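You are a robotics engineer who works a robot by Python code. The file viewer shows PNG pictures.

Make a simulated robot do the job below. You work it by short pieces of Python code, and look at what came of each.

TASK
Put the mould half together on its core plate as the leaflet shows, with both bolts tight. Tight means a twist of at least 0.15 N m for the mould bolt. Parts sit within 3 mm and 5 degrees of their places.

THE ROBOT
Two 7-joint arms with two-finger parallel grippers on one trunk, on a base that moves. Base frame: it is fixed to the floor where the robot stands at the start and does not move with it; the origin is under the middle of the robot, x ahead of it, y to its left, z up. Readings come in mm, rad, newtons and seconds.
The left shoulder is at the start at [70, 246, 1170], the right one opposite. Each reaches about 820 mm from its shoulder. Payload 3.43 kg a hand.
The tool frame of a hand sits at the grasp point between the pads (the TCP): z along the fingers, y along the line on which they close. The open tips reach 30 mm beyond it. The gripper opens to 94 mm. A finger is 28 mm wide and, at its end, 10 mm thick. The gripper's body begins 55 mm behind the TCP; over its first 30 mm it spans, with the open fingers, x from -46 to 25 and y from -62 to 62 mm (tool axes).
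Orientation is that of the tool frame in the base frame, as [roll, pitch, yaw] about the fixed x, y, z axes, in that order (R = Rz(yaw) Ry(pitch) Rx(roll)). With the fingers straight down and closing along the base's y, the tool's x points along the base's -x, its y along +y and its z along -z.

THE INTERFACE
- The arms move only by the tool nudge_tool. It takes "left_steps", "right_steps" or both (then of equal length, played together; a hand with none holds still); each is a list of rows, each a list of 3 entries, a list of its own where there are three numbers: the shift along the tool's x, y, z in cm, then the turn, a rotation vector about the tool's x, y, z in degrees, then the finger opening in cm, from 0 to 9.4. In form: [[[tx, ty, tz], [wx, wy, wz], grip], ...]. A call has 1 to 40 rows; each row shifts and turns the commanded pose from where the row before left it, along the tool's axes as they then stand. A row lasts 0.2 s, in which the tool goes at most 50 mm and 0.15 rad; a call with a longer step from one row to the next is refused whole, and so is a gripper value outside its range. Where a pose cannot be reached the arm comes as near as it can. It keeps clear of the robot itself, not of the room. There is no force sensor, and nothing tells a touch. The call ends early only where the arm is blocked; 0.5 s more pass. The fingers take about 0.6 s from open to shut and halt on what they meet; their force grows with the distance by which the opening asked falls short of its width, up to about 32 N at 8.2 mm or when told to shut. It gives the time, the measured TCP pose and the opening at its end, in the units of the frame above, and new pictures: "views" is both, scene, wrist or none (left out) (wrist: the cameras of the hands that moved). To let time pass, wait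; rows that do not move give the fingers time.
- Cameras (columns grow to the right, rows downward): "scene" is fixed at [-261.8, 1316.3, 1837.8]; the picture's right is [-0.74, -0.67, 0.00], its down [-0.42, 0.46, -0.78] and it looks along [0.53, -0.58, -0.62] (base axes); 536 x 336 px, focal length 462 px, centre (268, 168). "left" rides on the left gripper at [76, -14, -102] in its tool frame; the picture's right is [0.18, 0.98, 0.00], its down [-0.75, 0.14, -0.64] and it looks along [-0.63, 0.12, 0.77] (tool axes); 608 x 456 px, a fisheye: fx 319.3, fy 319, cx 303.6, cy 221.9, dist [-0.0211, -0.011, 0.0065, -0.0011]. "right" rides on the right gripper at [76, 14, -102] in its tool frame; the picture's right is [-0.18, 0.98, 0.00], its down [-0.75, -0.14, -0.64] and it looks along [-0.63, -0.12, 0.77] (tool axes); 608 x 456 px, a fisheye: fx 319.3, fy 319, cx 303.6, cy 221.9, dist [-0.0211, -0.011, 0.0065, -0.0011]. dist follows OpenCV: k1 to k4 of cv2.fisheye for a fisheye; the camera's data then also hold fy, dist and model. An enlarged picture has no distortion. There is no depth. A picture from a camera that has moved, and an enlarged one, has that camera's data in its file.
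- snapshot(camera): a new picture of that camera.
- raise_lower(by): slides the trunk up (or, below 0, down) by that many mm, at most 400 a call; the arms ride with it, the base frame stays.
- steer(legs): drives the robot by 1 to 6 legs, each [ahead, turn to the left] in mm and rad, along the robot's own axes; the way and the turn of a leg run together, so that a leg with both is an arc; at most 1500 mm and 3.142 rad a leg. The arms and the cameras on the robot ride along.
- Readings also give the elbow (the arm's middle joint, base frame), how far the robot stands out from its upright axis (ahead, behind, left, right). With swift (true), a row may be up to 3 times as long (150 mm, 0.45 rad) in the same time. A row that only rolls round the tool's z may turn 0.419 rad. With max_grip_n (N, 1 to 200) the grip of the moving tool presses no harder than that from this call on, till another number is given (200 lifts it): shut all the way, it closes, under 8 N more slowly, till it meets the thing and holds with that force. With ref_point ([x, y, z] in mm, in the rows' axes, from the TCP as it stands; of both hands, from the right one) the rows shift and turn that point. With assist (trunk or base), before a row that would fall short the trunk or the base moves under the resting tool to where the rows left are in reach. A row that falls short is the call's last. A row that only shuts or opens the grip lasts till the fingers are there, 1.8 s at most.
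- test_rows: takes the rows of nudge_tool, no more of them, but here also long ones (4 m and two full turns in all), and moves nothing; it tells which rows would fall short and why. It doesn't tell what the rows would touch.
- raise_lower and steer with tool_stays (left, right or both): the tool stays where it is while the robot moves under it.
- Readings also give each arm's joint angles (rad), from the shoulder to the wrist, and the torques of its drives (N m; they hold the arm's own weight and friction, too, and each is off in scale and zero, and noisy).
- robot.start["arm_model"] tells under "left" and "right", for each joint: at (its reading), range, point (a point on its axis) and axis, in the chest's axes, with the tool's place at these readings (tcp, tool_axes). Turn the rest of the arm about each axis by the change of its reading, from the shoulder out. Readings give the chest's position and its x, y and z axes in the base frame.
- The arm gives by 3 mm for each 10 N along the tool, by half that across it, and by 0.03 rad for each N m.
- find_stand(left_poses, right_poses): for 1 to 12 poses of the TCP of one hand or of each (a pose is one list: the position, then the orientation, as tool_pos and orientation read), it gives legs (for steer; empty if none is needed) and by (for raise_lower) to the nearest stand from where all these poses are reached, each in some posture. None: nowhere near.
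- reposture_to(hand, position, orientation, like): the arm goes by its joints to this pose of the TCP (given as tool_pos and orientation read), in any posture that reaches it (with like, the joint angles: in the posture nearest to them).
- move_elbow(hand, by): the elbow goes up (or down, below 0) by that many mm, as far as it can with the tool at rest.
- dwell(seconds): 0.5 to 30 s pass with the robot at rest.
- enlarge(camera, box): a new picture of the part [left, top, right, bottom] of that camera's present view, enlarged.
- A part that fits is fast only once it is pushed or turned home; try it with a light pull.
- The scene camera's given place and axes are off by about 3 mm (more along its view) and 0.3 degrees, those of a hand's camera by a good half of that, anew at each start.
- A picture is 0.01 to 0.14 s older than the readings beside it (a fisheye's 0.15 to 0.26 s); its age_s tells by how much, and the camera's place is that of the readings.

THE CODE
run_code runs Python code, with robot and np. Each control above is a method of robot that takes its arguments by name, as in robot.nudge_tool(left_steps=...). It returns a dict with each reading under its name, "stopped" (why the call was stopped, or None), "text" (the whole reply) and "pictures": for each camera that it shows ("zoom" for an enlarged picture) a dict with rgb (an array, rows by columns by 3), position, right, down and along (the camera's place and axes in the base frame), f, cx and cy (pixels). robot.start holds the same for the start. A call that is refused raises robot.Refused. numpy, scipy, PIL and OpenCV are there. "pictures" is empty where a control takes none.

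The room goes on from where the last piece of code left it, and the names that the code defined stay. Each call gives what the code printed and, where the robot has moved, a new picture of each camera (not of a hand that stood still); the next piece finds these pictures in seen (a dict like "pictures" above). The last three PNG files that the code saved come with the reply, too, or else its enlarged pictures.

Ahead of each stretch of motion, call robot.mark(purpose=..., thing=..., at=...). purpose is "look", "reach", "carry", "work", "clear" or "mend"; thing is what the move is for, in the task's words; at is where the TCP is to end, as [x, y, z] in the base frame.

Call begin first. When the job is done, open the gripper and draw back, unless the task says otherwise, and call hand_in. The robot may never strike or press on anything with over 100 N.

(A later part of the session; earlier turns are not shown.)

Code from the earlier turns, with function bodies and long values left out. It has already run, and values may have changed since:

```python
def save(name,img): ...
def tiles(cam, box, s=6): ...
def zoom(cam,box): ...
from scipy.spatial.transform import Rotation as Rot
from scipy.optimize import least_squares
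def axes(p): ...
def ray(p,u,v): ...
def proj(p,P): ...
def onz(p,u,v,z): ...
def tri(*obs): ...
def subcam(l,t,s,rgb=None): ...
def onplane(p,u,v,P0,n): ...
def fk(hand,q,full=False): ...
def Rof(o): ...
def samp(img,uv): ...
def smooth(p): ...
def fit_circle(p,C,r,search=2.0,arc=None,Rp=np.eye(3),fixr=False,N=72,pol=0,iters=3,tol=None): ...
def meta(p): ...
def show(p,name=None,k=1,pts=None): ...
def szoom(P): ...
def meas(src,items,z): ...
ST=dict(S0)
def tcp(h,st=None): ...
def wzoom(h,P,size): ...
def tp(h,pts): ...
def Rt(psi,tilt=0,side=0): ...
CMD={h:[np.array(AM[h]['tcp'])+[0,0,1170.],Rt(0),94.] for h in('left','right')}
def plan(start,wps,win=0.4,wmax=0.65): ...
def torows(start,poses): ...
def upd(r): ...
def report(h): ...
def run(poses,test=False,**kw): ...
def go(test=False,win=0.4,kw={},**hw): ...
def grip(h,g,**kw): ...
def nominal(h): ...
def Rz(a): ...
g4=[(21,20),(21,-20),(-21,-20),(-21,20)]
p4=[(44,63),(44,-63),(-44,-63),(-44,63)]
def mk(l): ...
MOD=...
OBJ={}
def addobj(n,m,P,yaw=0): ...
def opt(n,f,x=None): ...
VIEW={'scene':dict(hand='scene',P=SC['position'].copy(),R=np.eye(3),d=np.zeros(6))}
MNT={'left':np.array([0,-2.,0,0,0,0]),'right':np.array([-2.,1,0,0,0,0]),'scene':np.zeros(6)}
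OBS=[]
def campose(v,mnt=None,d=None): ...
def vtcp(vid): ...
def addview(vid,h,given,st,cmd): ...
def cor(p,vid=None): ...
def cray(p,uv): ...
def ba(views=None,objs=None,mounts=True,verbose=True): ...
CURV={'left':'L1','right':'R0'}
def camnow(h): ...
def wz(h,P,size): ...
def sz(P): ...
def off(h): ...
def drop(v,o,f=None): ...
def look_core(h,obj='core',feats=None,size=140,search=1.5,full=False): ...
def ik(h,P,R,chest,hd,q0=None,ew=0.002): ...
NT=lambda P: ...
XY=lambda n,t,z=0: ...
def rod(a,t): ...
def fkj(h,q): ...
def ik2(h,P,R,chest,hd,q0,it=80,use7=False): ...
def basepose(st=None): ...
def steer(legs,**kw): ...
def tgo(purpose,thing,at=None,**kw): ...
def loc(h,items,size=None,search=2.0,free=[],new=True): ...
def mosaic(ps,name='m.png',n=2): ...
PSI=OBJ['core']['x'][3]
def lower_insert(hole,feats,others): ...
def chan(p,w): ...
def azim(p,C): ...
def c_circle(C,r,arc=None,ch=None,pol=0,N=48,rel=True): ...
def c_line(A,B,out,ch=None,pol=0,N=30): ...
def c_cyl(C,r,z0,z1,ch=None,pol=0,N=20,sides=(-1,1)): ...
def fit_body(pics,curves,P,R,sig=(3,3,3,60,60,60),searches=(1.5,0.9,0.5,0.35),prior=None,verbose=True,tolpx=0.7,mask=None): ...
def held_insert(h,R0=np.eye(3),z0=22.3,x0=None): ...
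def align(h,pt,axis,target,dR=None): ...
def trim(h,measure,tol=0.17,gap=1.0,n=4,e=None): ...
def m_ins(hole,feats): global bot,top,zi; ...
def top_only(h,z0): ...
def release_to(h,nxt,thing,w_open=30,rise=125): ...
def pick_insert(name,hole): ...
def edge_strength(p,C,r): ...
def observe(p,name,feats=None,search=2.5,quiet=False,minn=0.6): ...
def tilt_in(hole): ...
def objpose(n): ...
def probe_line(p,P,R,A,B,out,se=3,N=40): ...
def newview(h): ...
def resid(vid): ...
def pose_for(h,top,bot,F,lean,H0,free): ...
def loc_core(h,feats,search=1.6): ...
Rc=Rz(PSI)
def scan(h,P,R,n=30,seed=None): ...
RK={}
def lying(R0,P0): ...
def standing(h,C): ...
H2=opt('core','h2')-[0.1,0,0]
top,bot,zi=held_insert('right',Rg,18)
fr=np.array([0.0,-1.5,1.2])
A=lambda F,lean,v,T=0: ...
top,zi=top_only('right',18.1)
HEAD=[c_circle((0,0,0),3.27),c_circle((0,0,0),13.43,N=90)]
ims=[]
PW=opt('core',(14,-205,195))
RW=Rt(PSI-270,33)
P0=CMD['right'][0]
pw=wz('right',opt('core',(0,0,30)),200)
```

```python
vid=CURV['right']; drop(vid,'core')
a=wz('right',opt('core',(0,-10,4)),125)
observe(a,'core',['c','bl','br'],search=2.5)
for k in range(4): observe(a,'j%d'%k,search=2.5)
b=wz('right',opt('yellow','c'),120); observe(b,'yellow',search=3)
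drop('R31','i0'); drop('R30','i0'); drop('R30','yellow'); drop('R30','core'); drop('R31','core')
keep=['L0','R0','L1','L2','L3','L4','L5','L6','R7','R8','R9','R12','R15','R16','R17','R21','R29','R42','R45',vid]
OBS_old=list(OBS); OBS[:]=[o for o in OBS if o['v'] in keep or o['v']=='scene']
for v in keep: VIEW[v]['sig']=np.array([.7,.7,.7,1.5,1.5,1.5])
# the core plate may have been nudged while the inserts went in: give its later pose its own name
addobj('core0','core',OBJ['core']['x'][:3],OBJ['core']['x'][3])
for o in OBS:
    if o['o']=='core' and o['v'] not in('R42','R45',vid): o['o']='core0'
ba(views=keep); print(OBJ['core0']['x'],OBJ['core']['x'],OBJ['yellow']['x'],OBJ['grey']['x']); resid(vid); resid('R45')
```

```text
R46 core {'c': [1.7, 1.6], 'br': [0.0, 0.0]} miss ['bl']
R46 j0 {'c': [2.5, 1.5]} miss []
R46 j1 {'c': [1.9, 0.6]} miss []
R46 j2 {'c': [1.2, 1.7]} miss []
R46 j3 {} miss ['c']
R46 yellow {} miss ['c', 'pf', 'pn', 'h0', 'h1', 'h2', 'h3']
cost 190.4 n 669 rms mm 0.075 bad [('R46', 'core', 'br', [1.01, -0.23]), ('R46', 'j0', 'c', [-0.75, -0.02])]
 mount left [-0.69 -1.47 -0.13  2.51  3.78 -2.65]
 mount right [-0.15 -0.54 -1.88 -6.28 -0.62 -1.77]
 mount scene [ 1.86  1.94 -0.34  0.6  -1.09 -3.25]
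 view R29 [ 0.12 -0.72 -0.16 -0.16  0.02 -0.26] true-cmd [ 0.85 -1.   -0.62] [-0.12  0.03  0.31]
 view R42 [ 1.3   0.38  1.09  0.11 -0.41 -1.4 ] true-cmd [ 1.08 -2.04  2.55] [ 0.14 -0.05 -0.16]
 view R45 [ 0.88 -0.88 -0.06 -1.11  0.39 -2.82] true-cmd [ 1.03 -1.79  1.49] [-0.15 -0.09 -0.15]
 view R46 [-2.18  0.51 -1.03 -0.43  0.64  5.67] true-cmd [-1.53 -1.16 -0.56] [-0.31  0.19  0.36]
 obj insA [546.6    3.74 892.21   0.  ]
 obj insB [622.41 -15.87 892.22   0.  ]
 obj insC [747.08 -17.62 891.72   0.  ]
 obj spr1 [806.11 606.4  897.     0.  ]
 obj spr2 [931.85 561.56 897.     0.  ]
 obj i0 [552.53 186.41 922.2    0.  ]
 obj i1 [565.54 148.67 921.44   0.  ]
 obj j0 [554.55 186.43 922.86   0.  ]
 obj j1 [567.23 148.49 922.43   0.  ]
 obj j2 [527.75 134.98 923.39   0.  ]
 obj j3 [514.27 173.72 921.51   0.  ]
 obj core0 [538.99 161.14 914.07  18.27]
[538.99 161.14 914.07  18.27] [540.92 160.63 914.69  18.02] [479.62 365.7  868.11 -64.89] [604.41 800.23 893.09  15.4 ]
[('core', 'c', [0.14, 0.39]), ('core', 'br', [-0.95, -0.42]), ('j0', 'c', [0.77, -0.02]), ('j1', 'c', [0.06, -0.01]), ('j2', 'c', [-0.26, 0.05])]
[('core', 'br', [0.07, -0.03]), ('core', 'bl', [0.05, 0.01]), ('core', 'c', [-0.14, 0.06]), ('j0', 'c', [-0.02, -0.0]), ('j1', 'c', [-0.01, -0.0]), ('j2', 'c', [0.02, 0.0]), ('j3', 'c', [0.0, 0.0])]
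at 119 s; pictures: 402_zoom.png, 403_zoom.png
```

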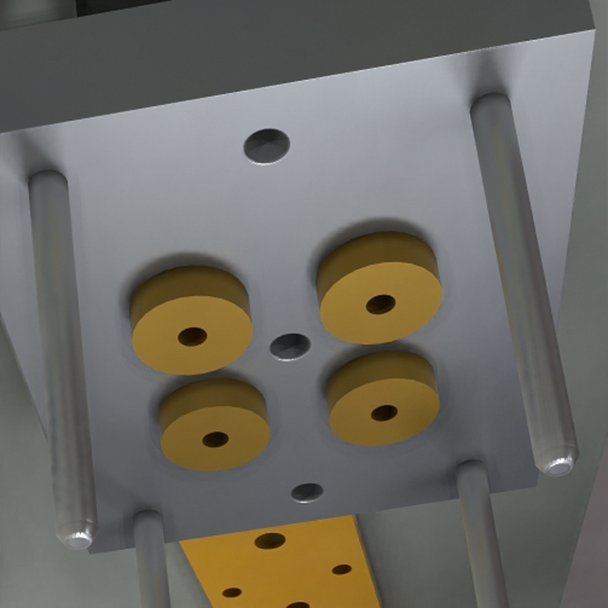

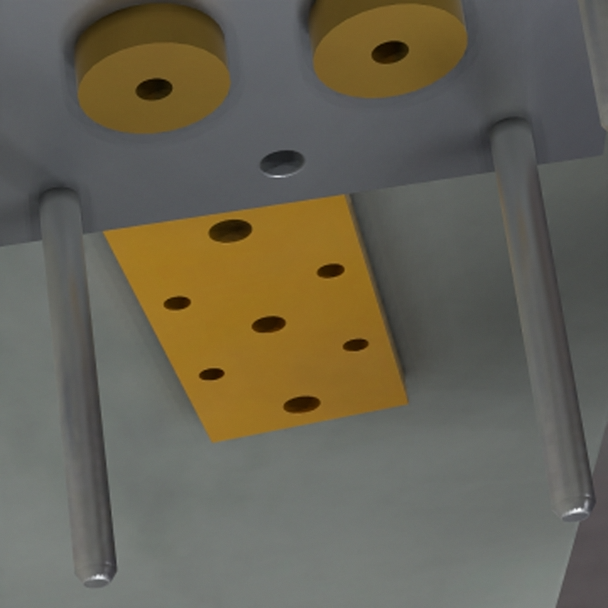

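```python
for o in('core','j0','j1','j2','j3','yellow'): drop(vid,o)
VIEW[vid]['d'][:]=0; v=VIEW[vid]; print(v['raw']['cam'][0],v['raw']['read'][0],Rot.from_matrix(v['raw']['cam'][1]@v['raw']['read'][1].T).as_rotvec()*1e3)
ba(views=keep[:-1],verbose=False); print(MNT,OBJ['core']['x'],OBJ['core0']['x'])
cor(a);cor(b)
for n,f,p,uv in[('core0','br',a,(267,146)),('core0','c',a,(289,347)),('core0','bl',a,(307,492)),('yellow','pf',b,(230,231)),('yellow','c',b,(268,324)),('yellow','pn',b,(301,404))]:
    W=opt(n,f); print(n,f,onz(p,*uv,W[2])-W)
c=wz('right',RK['b1'],160); d=wz('right',opt('grey','c'),260)
mosaic([show(c,pts=[RK[k] for k in('b1','br','p4','p1','b1f','b2f')]),show(d,pts=[opt('grey',f) for f in MOD['grey']]+[opt('spA',f) for f in MOD['spacer']])])
```

```text
[ 617.96  -30.7  1108.32] [ 617.3  -31.  1109.5] [-0.17  0.61 -2.48]
{'left': array([-0.91, -1.41,  0.21,  2.7 ,  3.94, -2.66]), 'right': array([-0.41, -0.35, -1.57, -4.58, -0.24, -1.53]), 'scene': array([ 2.2 ,  2.16, -0.85,  0.31, -0.9 , -3.22])} [539.56 161.04 914.04  18.2 ] [539.2  161.12 913.73  18.28]
core0 br [3.26 1.12 0.  ]
core0 c [5.15 2.87 0.  ]
core0 bl [6.57 4.15 0.  ]
yellow pf [9.11 5.96 0.  ]
yellow c [10.37  7.35  0.  ]
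yellow pn [11.39  9.09  0.  ]
at 119 s; pictures: m.png
```

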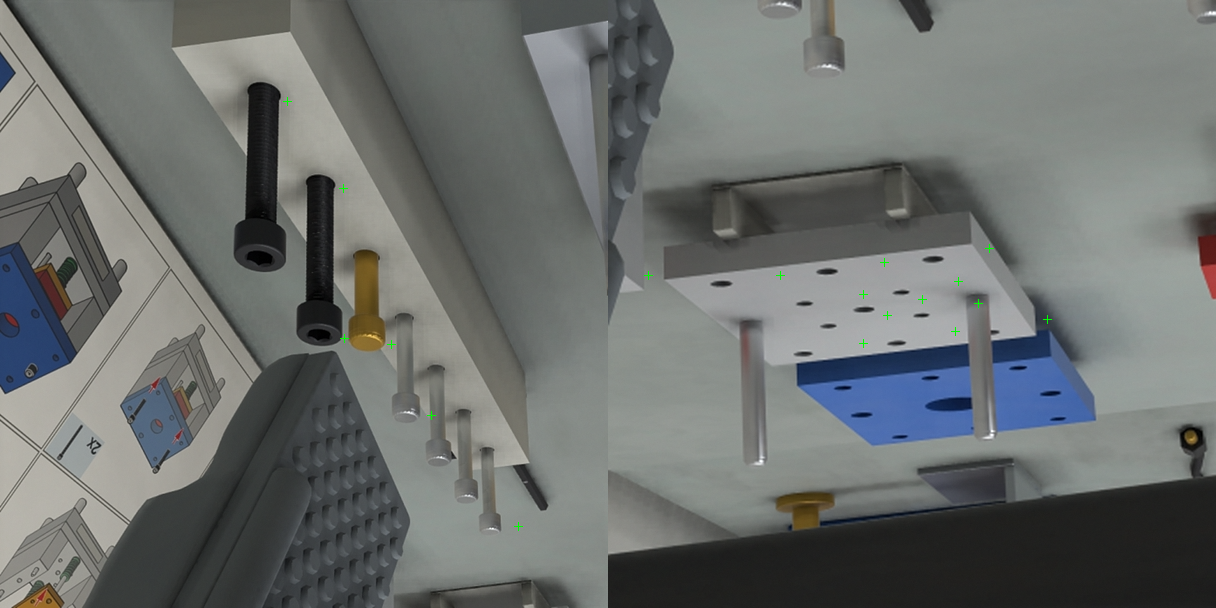

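```python
r=robot.dwell(seconds=0.5); upd(r); report('right')
vid=newview('right')
a=wz('right',opt('core',(0,-10,4)),125); b=wz('right',opt('yellow','c'),120)
observe(a,'core',['c','bl','br'],search=2.5); observe(b,'yellow',search=3)
mosaic([show(a,pts=[opt('core',f) for f in('c','bl','br')]),show(b,pts=[opt('yellow',f) for f in MOD['yellow']])])
```

```text
right tcp [ 617.3  -31.  1109.4] cmd [ 616.97  -29.18 1108.44] d [ 0.33 -1.82  0.96] drot [-0.28  0.14  0.11] w 91.8 
  q [1.836, 1.045, 1.513, 1.698, 1.627, 2.016, 1.079] elbow [339.9, -239.6, 1214.6] tq [14.78, -2.39, 8.48, -1.5, 0.43, 0.13, -0.08] chest [219.3, 283.6, 1169.7] t 119.2
R47 core {'c': [0.1, -1.6], 'bl': [0.2, -2.1], 'br': [0.1, -1.1]} miss []
R47 yellow {'c': [0.6, -2.3], 'pf': [0.5, -2.0], 'pn': [0.8, -2.7], 'h0': [0.6, -2.2], 'h1': [0.6, -2.2], 'h2': [0.8, -2.5], 'h3': [0.6, -2.5]} miss []
at 119 s; pictures: scene, m.png
```

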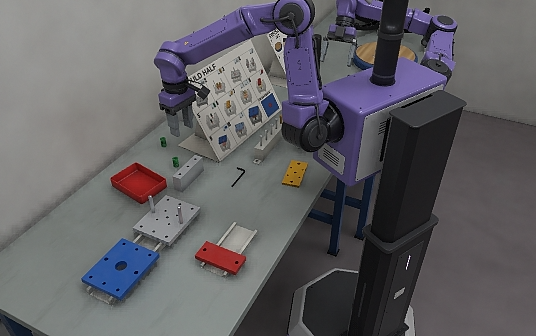

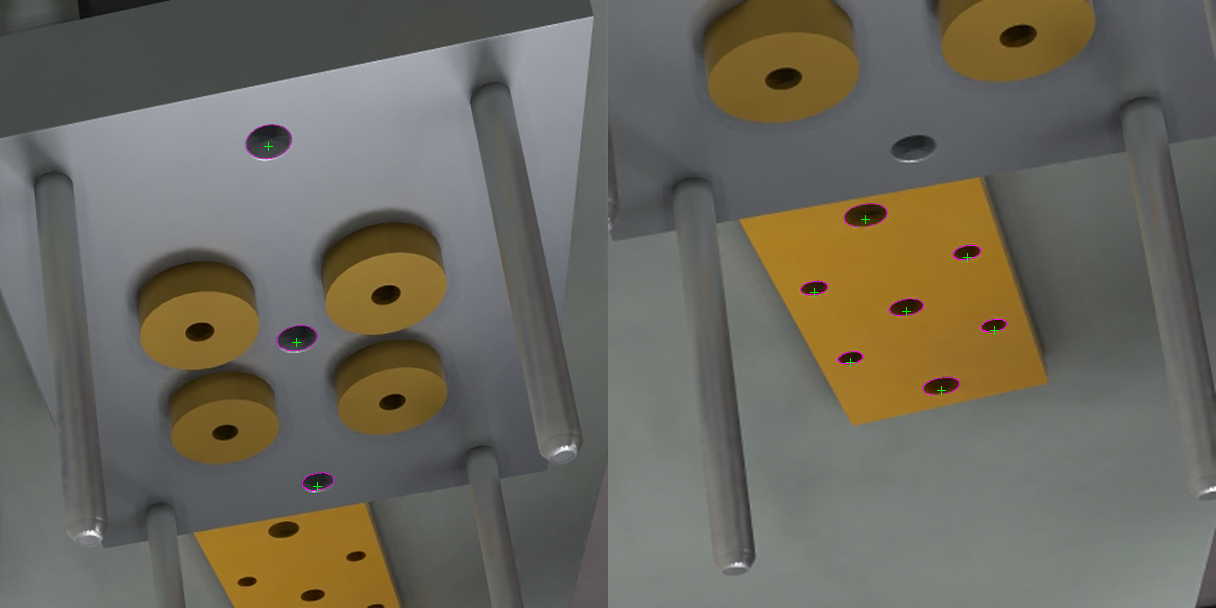

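```python
for k in range(4): observe(a,'j%d'%k,search=3)
d=wz('right',opt('spA','c'),200)
_newview=newview
def newview(h,settle=True):
    if settle and ST.get('_moved',True): upd(robot.dwell(seconds=0.5)); ST['_moved']=False
    return _newview(h)
_run=run
def run(poses,test=False,**kw):
    r=_run(poses,test=test,**kw)
    if not test: ST['_moved']=True
    return r
ST['_moved']=False
lv=newview('left')
c=wz('left',opt('spA','c'),150); observe(c,'spA',search=3)
d=wz('left',opt('grey','c'),190); observe(d,'grey',search=3)
e=wz('left',opt('blue','c'),200); observe(e,'blue',search=3)
good=['L0','R0','L2',vid,lv]; keep=keep[:-1]+[vid,lv]
for v in keep: VIEW[v]['sig']=np.array([.6,.6,.6,1.3,1.3,1.3]) if v in good else np.array([2,2,2,3,3,5.])
for o in OBS:
    if o['o']=='core0': o['o']='core'
del OBJ['core0']
ba(views=keep); print(OBJ['core']['x'],OBJ['yellow']['x'],OBJ['grey']['x']); resid(vid); resid('R45')
PSI=OBJ['core']['x'][3]; Rc=Rz(PSI)
for k in range(4): print(Rc.T@(opt('j%d'%k,'c')-opt('core','h%d'%k)))
```

```text
R47 j0 {'c': [0.0, -1.0]} miss []
R47 j1 {'c': [-0.0, -0.6]} miss []
R47 j2 {'c': [0.2, -0.6]} miss []
R47 j3 {'c': [0.3, -1.0]} miss []
L48 spA {'c': [0.2, -0.7], 'f': [0.2, -0.9], 'n': [0.3, -0.6]} miss []
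L48 grey {'c': [0.2, -0.3], 'bl': [0.2, -0.1], 'br': [0.1, -0.4], 'h0': [0.2, -0.2], 'h1': [0.2, -0.3], 'h2': [0.1, -0.3], 'h3': [0.1, -0.2], 'g0': [0.3, -0.1], 'g1': [0.3, -0.5], 'g2': [0.0, -0.4], 'g3': [0.1, -0.1]} miss []
L48 blue {'c': [0.2, 0.6], 'bl': [0.2, 0.8], 'br': [0.1, 0.3], 'pf': [0.3, 0.6], 'pn': [-0.0, 0.5], 'g0': [0.2, 0.7], 'g1': [0.3, 0.3], 'g2': [-0.0, 0.4], 'g3': [0.0, 0.8]} miss []
cost 53.2 n 735 rms mm 0.033 bad []
 mount left [-0.82 -1.43  0.37  2.45  3.06 -2.42]
 mount right [-0.16 -0.26 -1.64 -4.52 -1.53 -0.88]
 mount scene [ 2.19  1.47 -0.41  0.84 -1.25 -3.44]
 view R42 [-0.19  0.54  0.46  0.63  0.19  2.19] true-cmd [-0.41 -1.87  1.91] [ 0.17 -0.02  0.05]
 view R45 [-0.7  -0.89 -0.92  0.63  0.34  0.85] true-cmd [-0.54 -1.79  0.64] [-0.05 -0.09  0.06]
 view R47 [-0.1   0.02  0.32  0.84  0.43 -0.03] true-cmd [ 0.58 -1.63  0.69] [-0.26  0.17  0.06]
 view L48 [-0.09  0.28 -0.22 -0.17  0.08  0.82] true-cmd [-0.52 -1.68  0.9 ] [-0.03  0.12  0.06]
 obj insL [419.77 487.88 892.06   0.  ]
 obj insA [546.72   3.53 892.07   0.  ]
 obj insB [622.52 -16.12 892.1    0.  ]
 obj insC [747.11 -17.84 891.64   0.  ]
 obj spr1 [806.11 606.4  897.     0.  ]
 obj spr2 [931.85 561.56 897.     0.  ]
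 obj i0 [552.67 186.16 922.17   0.  ]
 obj i1 [565.54 148.67 921.44   0.  ]
 obj j0 [552.7  186.61 922.2    0.  ]
 obj j1 [565.6  148.75 922.23   0.  ]
 obj j2 [525.94 135.12 922.2    0.  ]
 obj j3 [513.2 173.6 922.2   0. ]
[539.14 160.9  913.97  18.26] [479.8  365.46 868.07 -64.91] [604.76 799.83 893.05  15.39]
[('core', 'c', [-0.0, 0.01]), ('core', 'bl', [0.06, -0.08]), ('core', 'br', [-0.06, 0.06]), ('yellow', 'c', [-0.01, 0.01]), ('yellow', 'pf', [-0.01, -0.01]), ('yellow', 'pn', [-0.0, 0.02]), ('yellow', 'h0', [0.02, 0.03]), ('yellow', 'h1', [-0.01, -0.01]), ('yellow', 'h2', [0.0, -0.06]), ('yellow', 'h3', [0.0, 0.0]), ('j0', 'c', [-0.01, 0.0]), ('j1', 'c', [0.0, -0.0]), ('j2', 'c', [-0.0, 0.0]), ('j3', 'c', [0.03, -0.01])]
[('core', 'br', [0.03, 0.0]), ('core', 'bl', [0.07, -0.01]), ('core', 'c', [-0.12, -0.0]), ('j0', 'c', [0.0, 0.0]), ('j1', 'c', [-0.0, -0.0]), ('j2', 'c', [0.0, 0.0]), ('j3', 'c', [-0.0, 0.0])]
[-0.07  0.17  8.23]
[0.32 0.17 8.26]
[ 0.39 -0.35  8.24]
[0.35 0.19 8.23]
at 119 s; pictures: 413_zoom.png, 414_zoom.png, 415_zoom.png
```

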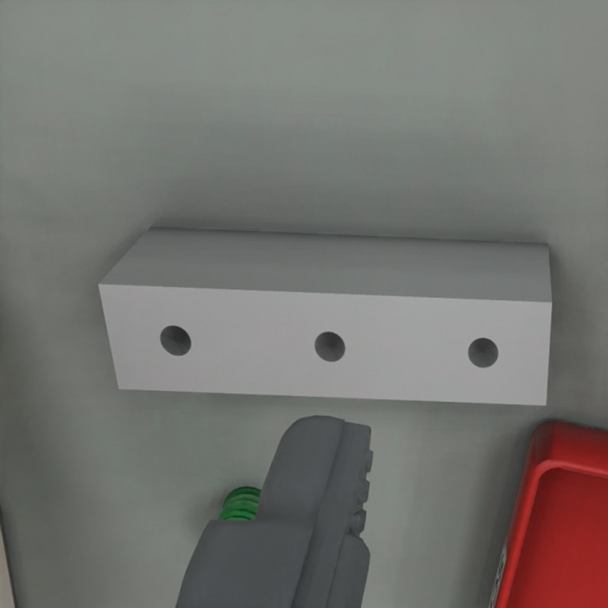

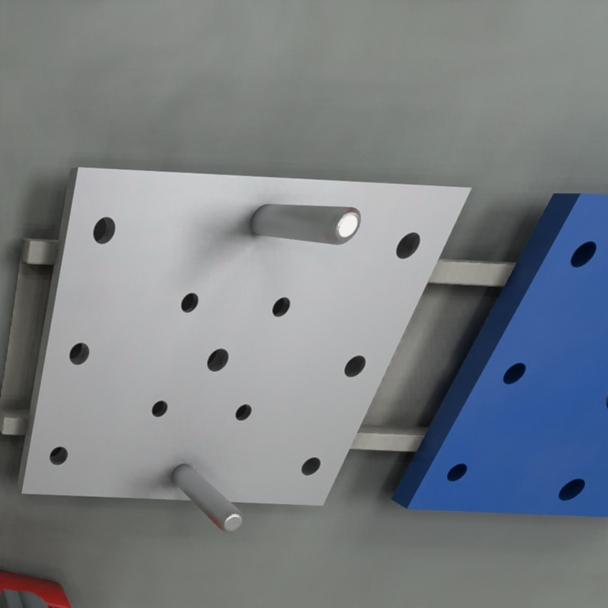

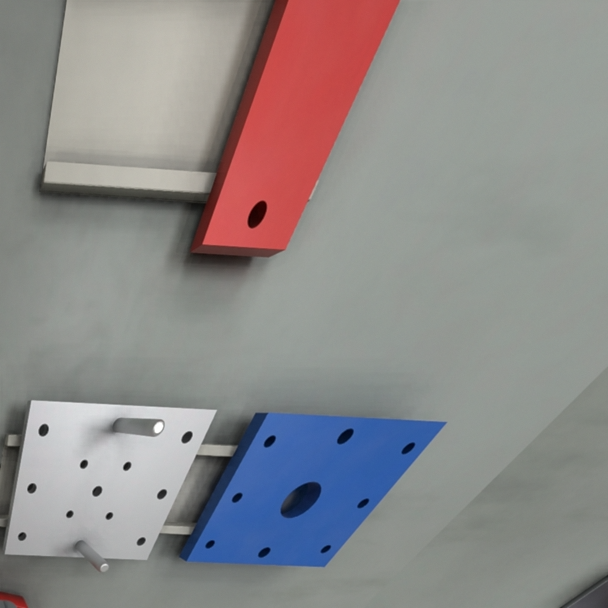

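```python
ims=[]
def tip_fit(h,obj,xy,z,r,size=40):
    C=opt(obj,(*xy,z)); p=wz(h,C,size); return p
for xy in p4[1:3]: ims.append(tip_fit('right','core',xy,78,2.4))
ims.append(tip_fit('left','grey',(-50,0),60,3.5)); ims.append(wz('left',opt('grey',(-30,-78,-8)),70))
pts=lambda o,xy,zs:[opt(o,(*xy,z)) for z in zs]
mosaic([show(ims[0],pts=pts('core',p4[1],(70,75,80,85))),show(ims[1],pts=pts('core',p4[2],(70,75,80,85))),show(ims[2],pts=pts('grey',(-50,0),(55,60,65,70))),show(ims[3],pts=pts('grey',(-30,-78),(0,-10,-15,-20))+pts('grey',(-63,-78),(0,-10,-15,-20)))])
Pg_,Rg_=objpose('grey'); print(probe_line(ims[3],Pg_,Rg_,(-55,-78,0),(-40,-78,0),(0,-1,0),se=2),probe_line(ims[3],Pg_,Rg_,(-58,-78,-15),(-42,-78,-15),(0,0,-1),se=6))
s=sz(opt('grey','c')); print(probe_line(s,Pg_,Rg_,(-55,78,-15),(55,78,-15),(0,0,-1),se=6),probe_line(s,Pg_,Rg_,(-55,78,0),(55,78,0),(0,1,0),se=3))
```

```text
[(0.04, 14.44)] [(-0.76, 0.93), (-0.6, 0.91)]
[(-1.52, 1.37), (-1.12, 1.7), (-0.72, 1.65)] [(0.04, 4.43)]
at 119 s; pictures: m.png
```

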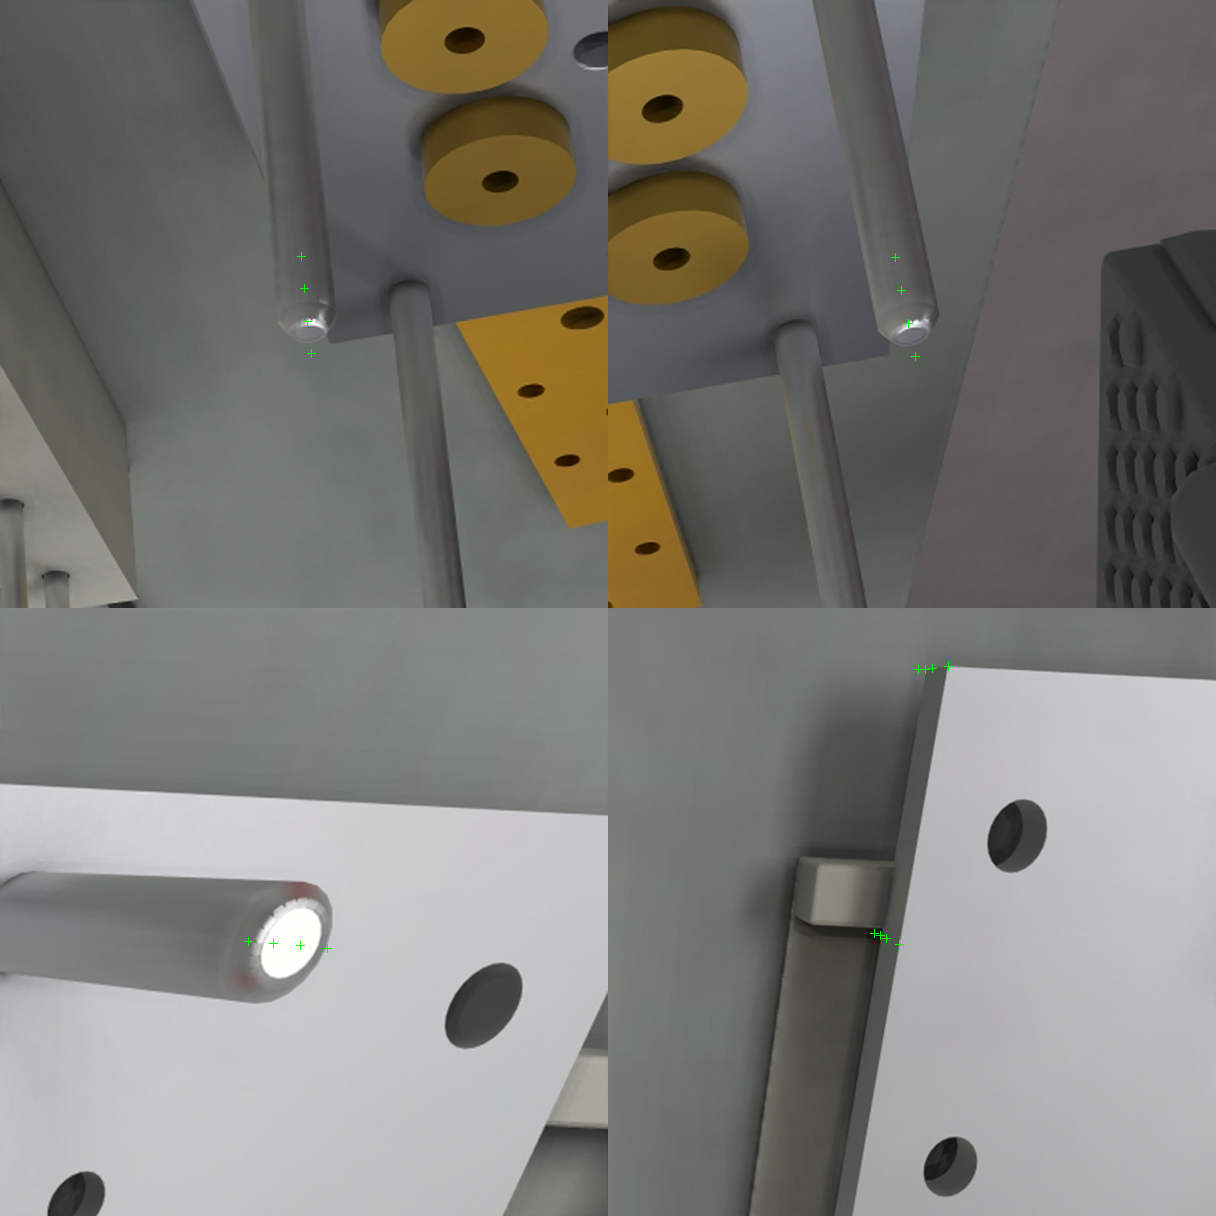

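```python
GA=OBJ['grey']['x'][3]; OFFL=np.array([-0.3,-1.6,0.7])
Pp=opt('grey',(-50,0,32.5)); Rp=Rt(GA-90); Pq=opt('core',(-50,0,81.5+14+32.5+6)); Rq=Rt(PSI-90)
w1=[(Pp+[15,-20,150],Rt(GA-70),34,220),(Pp+[0,0,85],Rp,30,150),(Pp+[0,0,30],None,30,100)]
w2=[(Pp,None,None,60),(Pp+[0,0,60],None,None,80),(np.r_[Pp[:2]+[5,-80],1075],None,None,150),([560,450,1080],Rq,None,150),(Pq+[0,20,28],None,None,150),(Pq,None,None,60),(Pq-[0,0,88],None,None,60)]
r=go(test=True,left=w1+w2)
chest,hd=basepose()
def track(h,wps,step=4):
    ps=plan(CMD[h],wps); q=np.array(ST[h+'_joint angles'])
    for i,(P,R,g) in enumerate(ps):
        q,e,el,dd,m=ik2(h,P,R,chest,hd,q,it=12,use7=True)
        if i%step==0 or i==len(ps)-1: print(i,P.round(),q,round(e,3),el.round(),round(dd))
track('left',w1+w2)
```

```text
55 rows: left hand would fall short: row 21, 22, 23, 24, 25, 26, 27, 28, 29, 30, 31, 32, 33, 34, 35, 36, 37, 38, 39, 40 (row 21: the arm would meet the robot's body; short by 60.0 mm and 0.0 rad; another posture of the arm reaches the last pose; with assist the robot looks for a place from which the rows are in reach)
0 [ 664.  667. 1128.] [ 2.87 -0.17 -0.86  2.01  0.72 -1.3  -0.31] 0.0 [ 432.  459. 1443.] 387
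4 [ 621.  713. 1104.] [ 2.73 -0.19 -1.09  2.09  0.87 -1.27 -1.12] 0.0 [ 463.  450. 1429.] 367
8 [ 576.  762. 1076.] [ 2.59 -0.1  -1.28  2.12  1.   -1.23 -1.94] 0.0 [ 499.  470. 1413.] 358
12 [557. 787. 992.] [ 2.5   0.11 -1.23  2.15  1.07 -0.97 -2.6 ] 0.0 [ 531.  526. 1392.] 351
16 [557. 787. 933.] [ 2.53  0.29 -1.11  2.14  0.97 -0.72 -2.65] 0.0 [ 529.  576. 1383.] 354
20 [557. 783. 985.] [ 2.61  0.16 -1.18  2.16  0.9  -0.86 -2.52] 0.0 [ 509.  544. 1406.] 348
24 [ 561.  708. 1067.] [ 2.65 -0.26 -1.21  2.31  0.99 -1.18 -2.31] 0.0 [ 473.  427. 1417.] 309
28 [ 561.  593. 1077.] [ 2.96 -0.39 -0.75  2.5   0.82 -1.15 -1.82] 0.173 [ 392.  402. 1437.] 256
32 [ 560.  475. 1080.] [ 2.96 -0.38 -0.12  2.5   0.7  -1.14 -1.2 ] 0.529 [ 397.  392. 1431.] 256
36 [ 538.  358. 1079.] [ 2.86  0.75  0.77  2.47 -0.41 -1.38  0.55] 0.0 [ 466.  666. 1381.] 264
40 [ 510.  243. 1077.] [ 2.32  0.47  1.31  2.24 -0.53 -1.51  1.  ] 0.0 [ 565.  564. 1349.] 328
44 [ 492.  156. 1063.] [ 2.14  0.17  1.43  1.99 -0.6  -1.58  1.16] 0.0 [ 589.  470. 1322.] 390
48 [ 492.  145. 1019.] [ 1.99  0.12  1.41  1.98 -0.76 -1.57  1.22] 0.0 [ 606.  452. 1283.] 393
52 [492. 145. 972.] [ 1.85  0.11  1.37  1.99 -0.92 -1.56  1.26] 0.0 [ 618.  445. 1243.] 392
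54 [492. 145. 960.] [ 1.8   0.11  1.37  1.99 -0.97 -1.57  1.28] 0.0 [ 621.  445. 1230.] 392
at 119 s; pictures: scene
```

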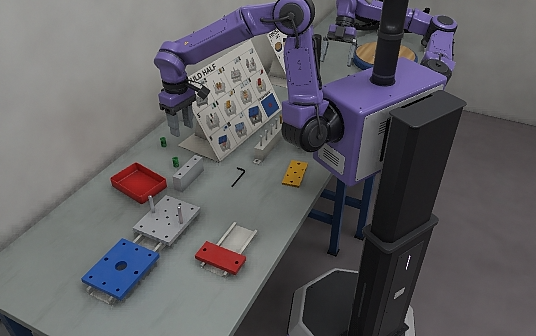

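```python
SH=basepose()[0]+Rz(basepose()[1])@[70,246,0]; print(SH,NT(SH))
def arc(P0,P1,z,r,n=4):
    a0,a1=[np.arctan2(*(np.array(P)-SH)[[1,0]]) for P in(P0,P1)]
    return [np.array([SH[0]+r*np.cos(a),SH[1]+r*np.sin(a),z]) for a in np.linspace(a0,a1,n+2)[1:-1]]
Pp=opt('grey',(50,0,32.5)); Pq=opt('core',(50,0,81.5+14+32.5+6))
w1=[(Pp+[0,-20,150],Rt(GA-70),34,220),(Pp+[0,0,85],Rp,30,150),(Pp+[0,0,30],None,30,100)]
ar=arc(Pp,Pq,1085,375,5); print([NT(a) for a in ar])
w2=[(Pp,None,None,60),(Pp+[0,0,90],None,None,80)]+[(a,Rq,None,150) for a in ar]+[(Pq+[0,5,25],None,None,150),(Pq,None,None,60),(Pq-[0,0,88],None,None,60)]
r=go(test=True,left=w1+w2); track('left',w1+w2)
```

```text
[ 343.31  507.29 1169.7 ] [465.84 397.74]
[array([831.46, 481.07]), array([840.12, 374.56]), array([818.39, 269.93]), array([768.02, 175.68]), array([693.11,  99.46])]
57 rows: every row is in reach
0 [ 666.  668. 1128.] [ 2.86 -0.16 -0.86  2.    0.72 -1.3  -0.31] 0.0 [ 434.  461. 1443.] 390
4 [ 660.  725. 1104.] [ 2.68 -0.1  -1.04  1.94  0.86 -1.29 -1.03] 0.0 [ 481.  473. 1424.] 404
8 [ 654.  786. 1076.] [ 2.54  0.05 -1.16  1.83  0.96 -1.28 -1.73] 0.0 [ 520.  509. 1401.] 428
12 [653. 813. 993.] [ 2.4   0.22 -1.1   1.8   1.01 -1.08 -2.29] 0.0 [ 554.  549. 1366.] 435
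16 [653. 813. 933.] [ 2.34  0.32 -1.    1.79  1.01 -0.92 -2.37] 0.0 [ 568.  574. 1343.] 438
20 [653. 813. 982.] [ 2.42  0.25 -1.07  1.8   0.97 -1.03 -2.29] 0.0 [ 552.  559. 1366.] 435
24 [ 661.  765. 1042.] [ 2.48  0.02 -1.1   1.9   1.02 -1.19 -2.15] 0.0 [ 534.  497. 1390.] 413
28 [ 683.  660. 1085.] [ 2.62 -0.25 -0.94  2.01  1.   -1.28 -1.83] 0.0 [ 486.  424. 1409.] 387
32 [ 713.  547. 1085.] [ 2.82 -0.25 -0.51  2.01  0.76 -1.18 -1.39] 0.0 [ 441.  427. 1432.] 386
36 [ 706.  430. 1085.] [ 2.95 -0.08 -0.06  2.01  0.4  -1.1  -0.83] 0.0 [ 421.  469. 1448.] 386
40 [ 664.  320. 1085.] [ 2.85  0.23  0.46  2.01 -0.08 -1.17 -0.08] 0.0 [ 461.  535. 1434.] 386
44 [ 607.  217. 1077.] [ 2.47  0.3   0.99  1.94 -0.4  -1.37  0.56] 0.0 [ 541.  526. 1383.] 404
48 [ 587.  177. 1043.] [ 2.2   0.26  1.19  1.89 -0.61 -1.46  0.82] 0.0 [ 587.  498. 1329.] 415
52 [587. 177. 995.] [ 2.    0.27  1.23  1.91 -0.8  -1.48  0.91] 0.0 [ 612.  497. 1281.] 411
56 [587. 177. 960.] [ 1.87  0.28  1.25  1.91 -0.93 -1.5   0.96] 0.0 [ 624.  496. 1246.] 411
at 119 s; pictures: scene
```

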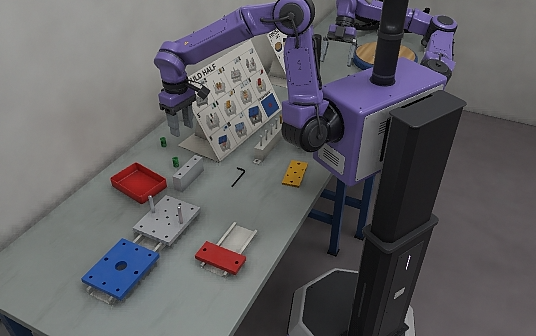

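```python
w1=[(Pp-OFFL+[0,-20,150],Rt(GA-70),36,220),(Pp-OFFL+[0,0,85],Rp,32,150),(Pp-OFFL+[0,0,25],None,32,100)]
tgo('reach','support plate',at=Pp,left=w1)
ims=loc('left',['grey'],size=190,search=2.5); resid(CURV['left'])
P,R=vtcp(CURV['left']); print('post in tool',R.T@(opt('grey',(50,0,0))-P),'vertical in tool',np.degrees(R[2,:2]))
mosaic(ims+[wz('left',P+R@[0,0,10],80)])
```

```text
16 rows: every row is in reach
left tcp [651.3 813.5 950.1] cmd [653.26 814.7  949.85] d [-1.96 -1.2   0.25] drot [-0.25  0.03  0.09] w 32.4 
  q [2.63, 0.463, -0.934, 1.798, 0.471, -0.82, -2.058] elbow [511.1, 620.7, 1378.0] tq [8.94, -9.28, -0.8, -3.77, -0.03, 0.13, -0.14] chest [219.4, 283.9, 1169.6] t 122.8
L49 grey {'c': [0.1, -0.7], 'bl': [0.0, -0.7], 'h0': [0.0, -0.7], 'h2': [0.1, -0.7], 'h3': [0.0, -0.7], 'g0': [0.0, -0.7], 'g1': [0.1, -0.7], 'g2': [0.1, -0.7], 'g3': [0.1, -0.7]} miss ['br', 'h1']
cost 0.2 n 24 rms mm 0.015 bad []
 view L49 [-0.04  0.69  0.04  0.02  0.08 -0.07] true-cmd [-2.01 -0.81  0.85] [-0.22  0.03  0.07]
[('grey', 'c', [0.01, 0.01]), ('grey', 'bl', [-0.03, -0.01]), ('grey', 'h0', [0.01, 0.0]), ('grey', 'h2', [-0.0, 0.01]), ('grey', 'h3', [-0.01, 0.02]), ('grey', 'g0', [0.01, -0.03]), ('grey', 'g1', [0.03, -0.01]), ('grey', 'g2', [0.01, -0.01]), ('grey', 'g3', [0.01, 0.02])]
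post in tool [-1.01  1.53 57.65] vertical in tool [-0.2  -0.09]
at 123 s; pictures: scene, left, m.png
```

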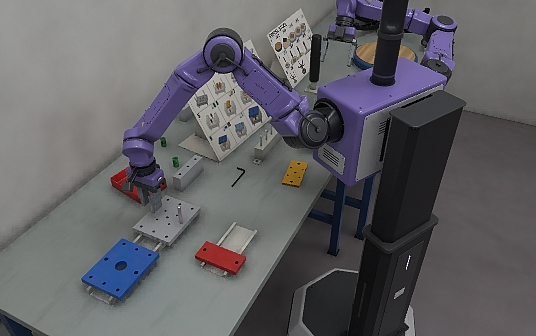

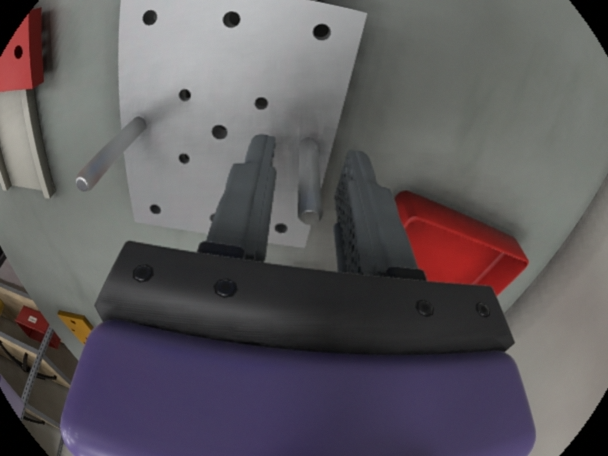

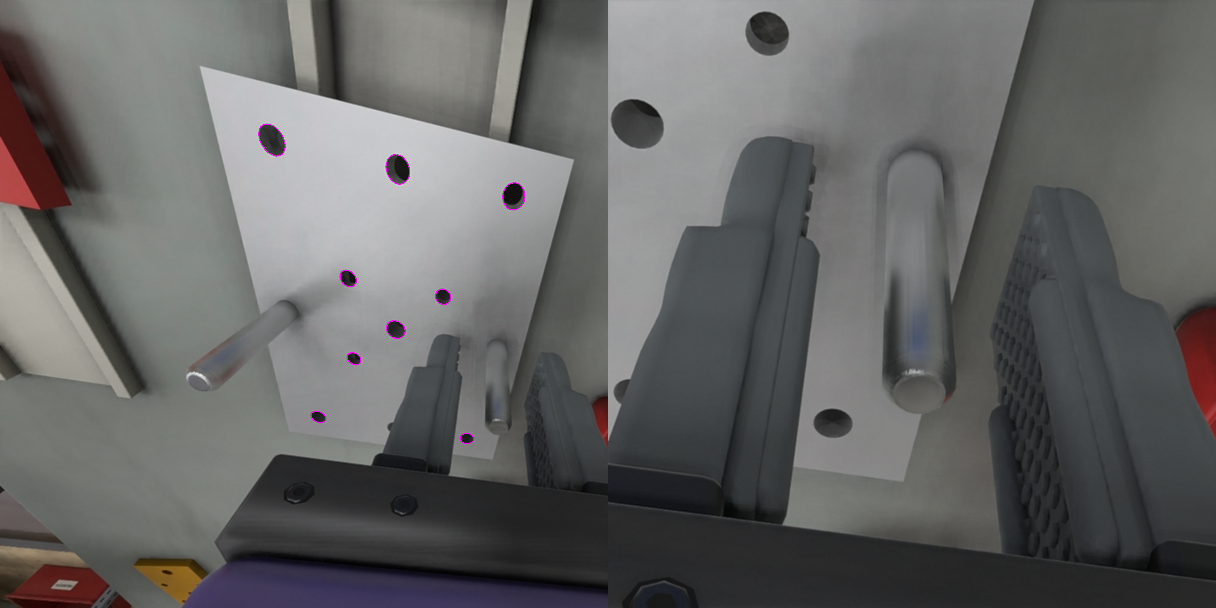

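```python
h='left'; tgt=CMD[h][0]+CMD[h][1]@[-1.0,1.5,25.4]
go(left=[(tgt-CMD[h][1]@[0,0,8],None,24,50),(tgt,None,20,30),(None,None,0,50,0.4),(None,None,0,50,0.4)])
tq0=np.array(ST['left_joint torques'])
robot.mark(purpose='carry',thing='support plate',at=(Pq-[0,0,88]).tolist())
go(left=[(tgt+[0,0,20],None,None,30)])
def plate_curves(m,feats=None): return [c_circle(MOD[m][f][0],MOD[m][f][1],N=36) for f in feats or MOD[m]]
def held_plate(h,m,Pt,Rt_,feats=None,size=190,searches=(3,2,1,.6),sig=(3,3,3,40,40,40),new=True,extra=[]):
    """pose of a held plate from the hand's own camera; Pt,Rt_ = guess in the tool frame"""
    if new: newview(h)
    P,R=vtcp(CURV[h]); p=wz(h,P+R@Pt,size); W,Q=P+R@Pt,R@Rt_
    W,Q=pnp(p,m,W,Q,feats,searches[0],sig)
    return R.T@(W-P),R.T@Q,W,Q,p
def pnp(ps,m,W,Q,feats=None,search=3,sig=(3,3,3,40,40,40),verbose=True):
    ps=ps if isinstance(ps,list) else [ps]; W0,Q0=W.copy(),Q.copy(); sig=np.array(sig,float)
    for se in(search,search,1.2):
        ob=[]
        for p in ps:
            p['ov']=[]; H_,W_=p['rgb'].shape[:2]
            for f in feats or MOD[m]:
                L,r=MOD[m][f]; C=W+Q@L; u,v=proj(p,C)
                if not(3<u<W_-3 and 3<v<H_-3): continue
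                q=fit_circle(p,C,r,search=se,Rp=Q)
                if q is None: continue
                if q['n']<0.7 or abs(q['r']/r-1)>0.1 or (edge_strength(p,q['C'],q['r'])>7).mean()<0.75: p['ov'].pop(); continue
                ob.append((p,f,L,q['uv'],q['n']))
        if not ob: print('no holes found'); return W,Q
        def res(x,raw=False):
            Wn=W+x[:3];Qn=Rot.from_rotvec(x[3:]*1e-3).as_matrix()@Q
            e=np.array([(proj(p,Wn+Qn@L)-uv)*n**2 for p,f,L,uv,n in ob])
            if raw: return e
            e=e/0.25; e=e/(1+(e/3)**2)**0.25
            return np.r_[e.ravel(),np.r_[Q0.T@(Wn-W0),Rot.from_matrix(Q0.T@Qn).as_rotvec()*1e3]/sig]
        s=least_squares(res,np.zeros(6),method='lm'); e=res(s.x,True); W=W+s.x[:3];Q=Rot.from_rotvec(s.x[3:]*1e-3).as_matrix()@Q
    if verbose: print('pnp',[o[1] for o in ob],'rms px',e.std().round(2),'sd',np.sqrt(np.diag(np.linalg.inv(s.jac.T@s.jac))).round(2))
    return W,Q
Rg0=Rp.T@Rz(GA); Pt,Qt,W,Q,p=held_plate('left','grey',Rg0@[-50,0,0]+[0,0,32.2],Rg0)
print('in tool',Pt,np.degrees(Rot.from_matrix(Qt@Rg0.T).as_rotvec()),'world',W,np.degrees(Rot.from_matrix(Rz(-GA)@Q).as_rotvec()))
J=fkj('left',np.array(ST['left_joint angles']))[3]; dt=np.array(ST['left_joint torques'])-tq0; print(dt,J[2]*0.3)
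show(p,'m.png');
```

```text
left tcp [653.8 813.8 924.7] cmd [654.98 814.13 924.45] d [-1.18 -0.33  0.25] drot [-0.29 -0.04  0.15] w 9.9 
  q [2.585, 0.513, -0.895, 1.782, 0.457, -0.759, -2.072] elbow [521.1, 633.6, 1367.1] tq [8.64, -8.91, -0.32, -3.0, 0.0, 0.42, -0.25] chest [218.9, 283.5, 1169.6] t 125.9
left tcp [654.7 811.6 942.8] cmd [654.98 814.13 944.45] d [-0.28 -2.53 -1.65] drot [ 0.15 -0.11  0.15] w 9.9 
  q [2.625, 0.471, -0.92, 1.803, 0.456, -0.792, -2.053] elbow [512.5, 622.7, 1377.1] tq [10.74, -11.74, -1.41, -4.88, -0.17, -0.12, -0.13] chest [219.6, 284.7, 1169.7] t 128.2
pnp ['c', 'bl', 'br', 'h0', 'h1', 'h2', 'h3', 'g0', 'g2', 'g3'] rms px 0.04 sd [0.06 0.07 0.18 2.71 4.77 1.06]
in tool [  0.47 -49.9   32.54] [0.01 0.26 0.02] world [606.24 798.54 911.22] [ 0.29 -0.16  0.1 ]
[ 1.62 -2.27 -0.94 -2.23 -0.14 -0.62  0.15] [ 0.23 -0.32 -0.06 -0.23  0.    0.   -0.  ]
at 129 s; pictures: scene, left, m.png
```

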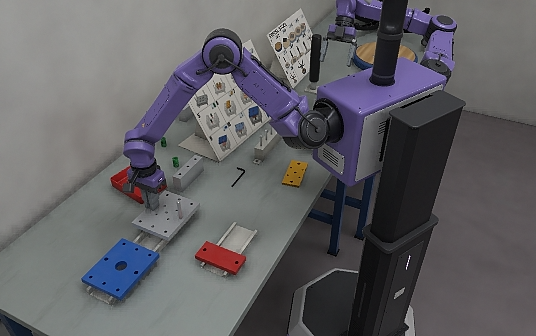

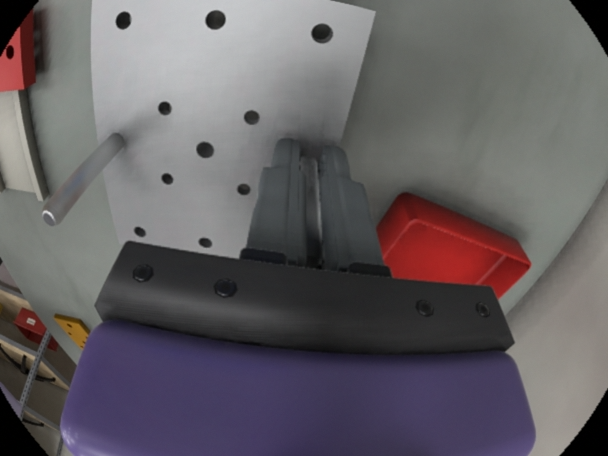

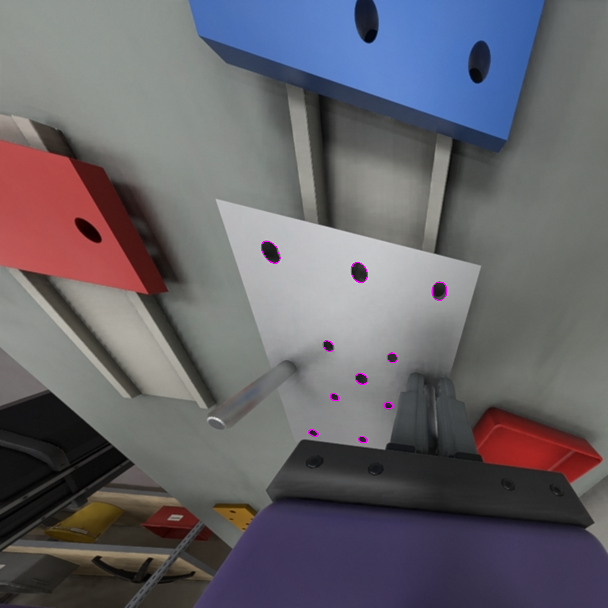

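```python
def cmd_for(h,W,Q,Wt,Qt_):
    """command that takes the held body from its measured pose (W,Q) to (Wt,Qt_)"""
    dR=Qt_@Q.T; Pt_,_=vtcp(CURV[h]); return CMD[h][0]+(Wt+dR@(Pt_-W)-Pt_),dR@CMD[h][1]
Ph,Rh=cmd_for('left',W,Q,opt('core',(0,0,81.5+14+7)),Rc); P0=CMD['left'][0]
w2=[(P0+[0,0,75],None,None,90)]+[(a,Rh if i else None,None,140) for i,a in enumerate(arc(Pp,Pq,1085,375,5))]+[(Ph+[0,4,25],None,None,120),(Ph+[0,0,6],None,None,60),(Ph,None,None,20)]
tgo('carry','support plate',at=Ph-[0,0,88],left=w2,win=0.6)
Pt,Qt,W,Q,p=held_plate('left','grey',Pt,Qt,searches=(2,))
def rel(W,Q,o='core'):
    P,R=objpose(o); return R.T@(W-P),np.degrees(Rot.from_matrix(R.T@Q).as_rotvec())
print('in tool',Pt,'left cam says',*rel(W,Q))
def watch(m,W,Q,feats=None,size=170,search=3):
    p=wz('right',W,size); W2,Q2=pnp(p,m,W,Q,feats,search); print('right cam says',*rel(W2,Q2)); return W2,Q2,p
W2,Q2,p2=watch('grey',W,Q)
chk=wz('right',opt('core','br'),60); q=fit_circle(chk,opt('core','br'),4.45,search=1.5); print('check',q['C']-opt('core','br'))
mosaic([p,p2])
```

```text
36 rows: every row is in reach
left tcp [ 586.1  177.7 1051.7] cmd [ 587.24  178.99 1049.56] d [-1.14 -1.29  2.14] drot [-0.1  -0.05 -0.33] w 9.9 
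  q [2.74, -0.099, 0.757, 1.89, 0.028, -1.052, 0.152] elbow [462.1, 432.7, 1427.4] tq [12.61, 8.01, 2.53, -6.37, 0.31, 0.04, -0.1] chest [219.7, 283.1, 1169.7] t 137.1
pnp ['c', 'bl', 'br', 'h0', 'h1', 'h2', 'h3', 'g0', 'g2', 'g3'] rms px 0.05 sd [0.06 0.08 0.19 2.84 5.09 1.08]
in tool [  0.99 -49.9   32.65] left cam says [ -1.24   1.26 104.51] [ 0.29  0.32 -0.53]
pnp ['c', 'bl', 'br', 'h0', 'h1', 'h2', 'h3', 'g1', 'g2', 'g3'] rms px 0.03 sd [0.08 0.22 0.1  0.71 0.88 0.52]
right cam says [ -0.83   1.3  105.02] [ 0.31  0.26 -0.54]
check [-0.53  0.75  0.  ]
at 138 s; pictures: scene, left, m.png
```

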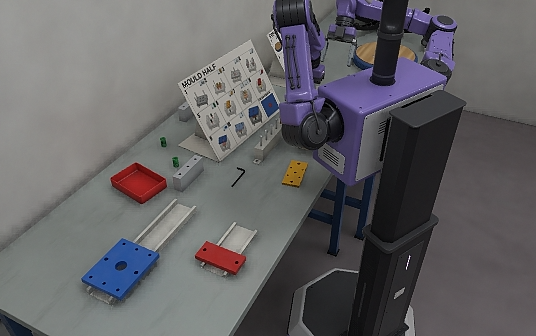

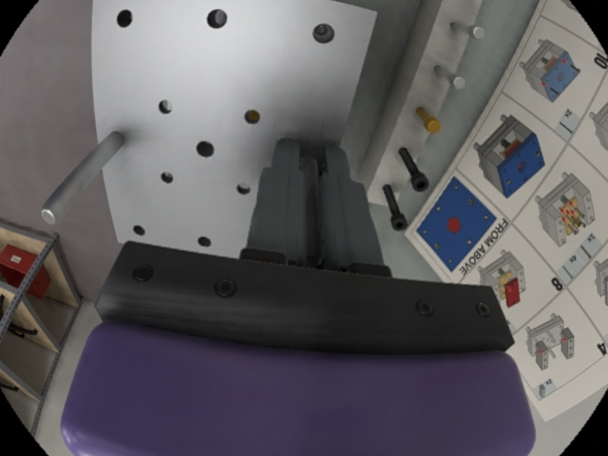

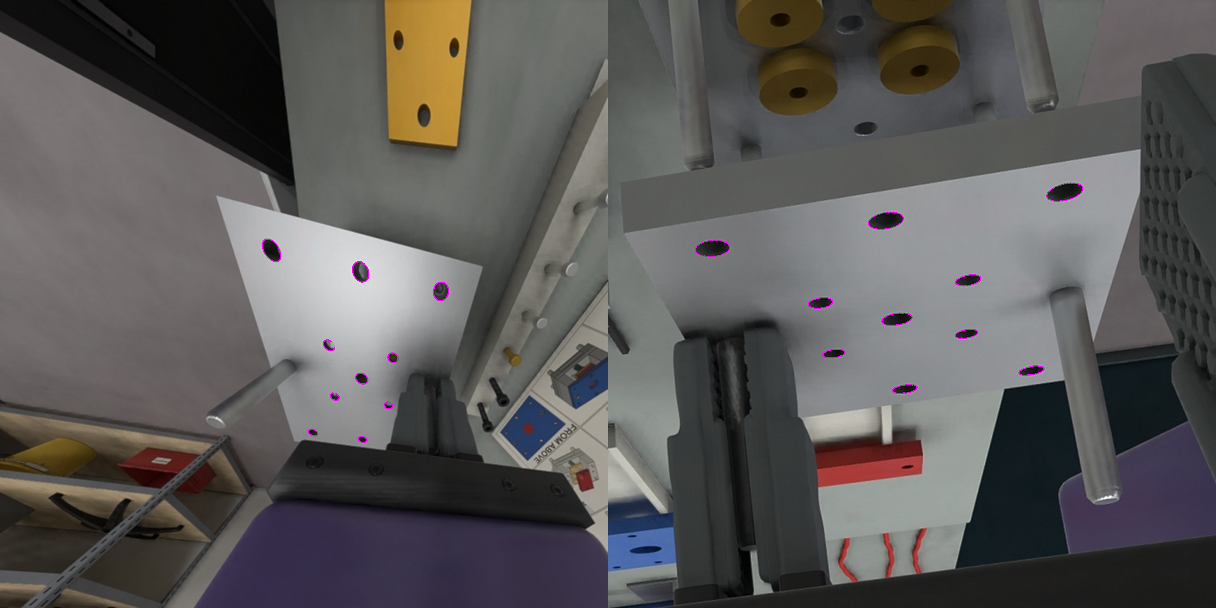

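```python
def reloc_watch(js=(0,1,2,3),feats=('c','bl','br')):
    old=VIEW[CURV['right']]; P_,R_=vtcp(CURV['right']); vid=newview('right'); v=VIEW[vid]; v['P'],v['R']=P_,R_; v['sig']=np.array([.7,.7,.7,1.5,1.5,1.5])
    a=wz('right',opt('core',(0,-10,4)),125); observe(a,'core',list(feats),search=2,quiet=True)
    for k in js: observe(a,'j%d'%k,search=2,quiet=True)
    ba(views=[vid],objs=[],mounts=False,verbose=False); print('watch moved',v['d']); resid(vid); return a
a=reloc_watch(); W2,Q2,p2=watch('grey',W2,Q2)
def watch_cmd(h,W,Q,Wt,Qt_,Pt,Qt):
    """as cmd_for, with the body's pose (Pt,Qt) in the tool known"""
    dR=Qt_@Q.T; Ptcp=W-Q@Qt.T@Pt; return CMD[h][0]+(Wt+dR@(Ptcp-W)-Ptcp),dR@CMD[h][1]
Pn,Rn=watch_cmd('left',W2,Q2,opt('core',(0,0,81.5+14+2)),Rc,Pt,Qt)
go(left=[(Pn+[0,0,3.5],Rn,None,12),(Pn,None,None,12)],win=0.2)
a=reloc_watch(); W2,Q2,p2=watch('grey',opt('core',(0,0,97.5)),Rc)
Pt,Qt,W,Q,p=held_plate('left','grey',Pt,Qt,searches=(2,)); print(Pt,*rel(W,Q))
mosaic([wz('left',W+Q@[44,63,-5],30),p2])
```

```text
watch moved [ 0.49 -0.48 -0.36 -0.21 -0.3   0.68]
[('core', 'c', [0.14, -0.03]), ('core', 'bl', [0.06, -0.01]), ('core', 'br', [-0.1, 0.34]), ('j0', 'c', [0.0, 0.01]), ('j1', 'c', [-0.01, -0.02]), ('j2', 'c', [-0.04, -0.01]), ('j3', 'c', [0.04, -0.01])]
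pnp ['c', 'bl', 'br', 'h0', 'h1', 'h2', 'h3', 'g1', 'g2', 'g3'] rms px 0.03 sd [0.08 0.22 0.1  0.72 0.88 0.52]
right cam says [ -0.55   0.94 104.35] [ 0.26  0.26 -0.5 ]
left tcp [ 586.4  176.8 1043.9] cmd [ 587.74  178.78 1042.93] d [-1.34 -1.98  0.97] drot [-0.    0.31  0.08] w 9.9 
  q [2.735, -0.112, 0.749, 1.897, 0.023, -1.025, 0.159] elbow [462.8, 428.0, 1426.4] tq [12.17, 7.48, 2.33, -6.17, 0.22, 0.18, -0.15] chest [219.9, 282.9, 1169.7] t 138.7
watch moved [ 0.14 -0.05  0.06  0.18  0.1   0.49]
[('core', 'c', [0.26, 0.3]), ('core', 'br', [-0.08, 0.22]), ('j0', 'c', [-0.01, 0.01]), ('j1', 'c', [0.01, -0.03]), ('j2', 'c', [-0.04, -0.03]), ('j3', 'c', [0.04, -0.01])]
pnp ['c', 'bl', 'br', 'h0', 'h1', 'h2', 'h3', 'g1', 'g2', 'g3'] rms px 0.04 sd [0.08 0.22 0.11 0.73 0.89 0.52]
right cam says [ 0.53  0.37 97.73] [-0.06  0.09  0.03]
pnp ['c', 'bl', 'br', 'h0', 'h1', 'h2', 'h3', 'g0', 'g2', 'g3'] rms px 0.07 sd [0.06 0.08 0.18 2.84 4.97 1.07]
[  1.01 -49.92  32.66] [ 0.99  0.27 97.35] [-0.02  0.23  0.02]
at 139 s; pictures: scene, left, m.png
```

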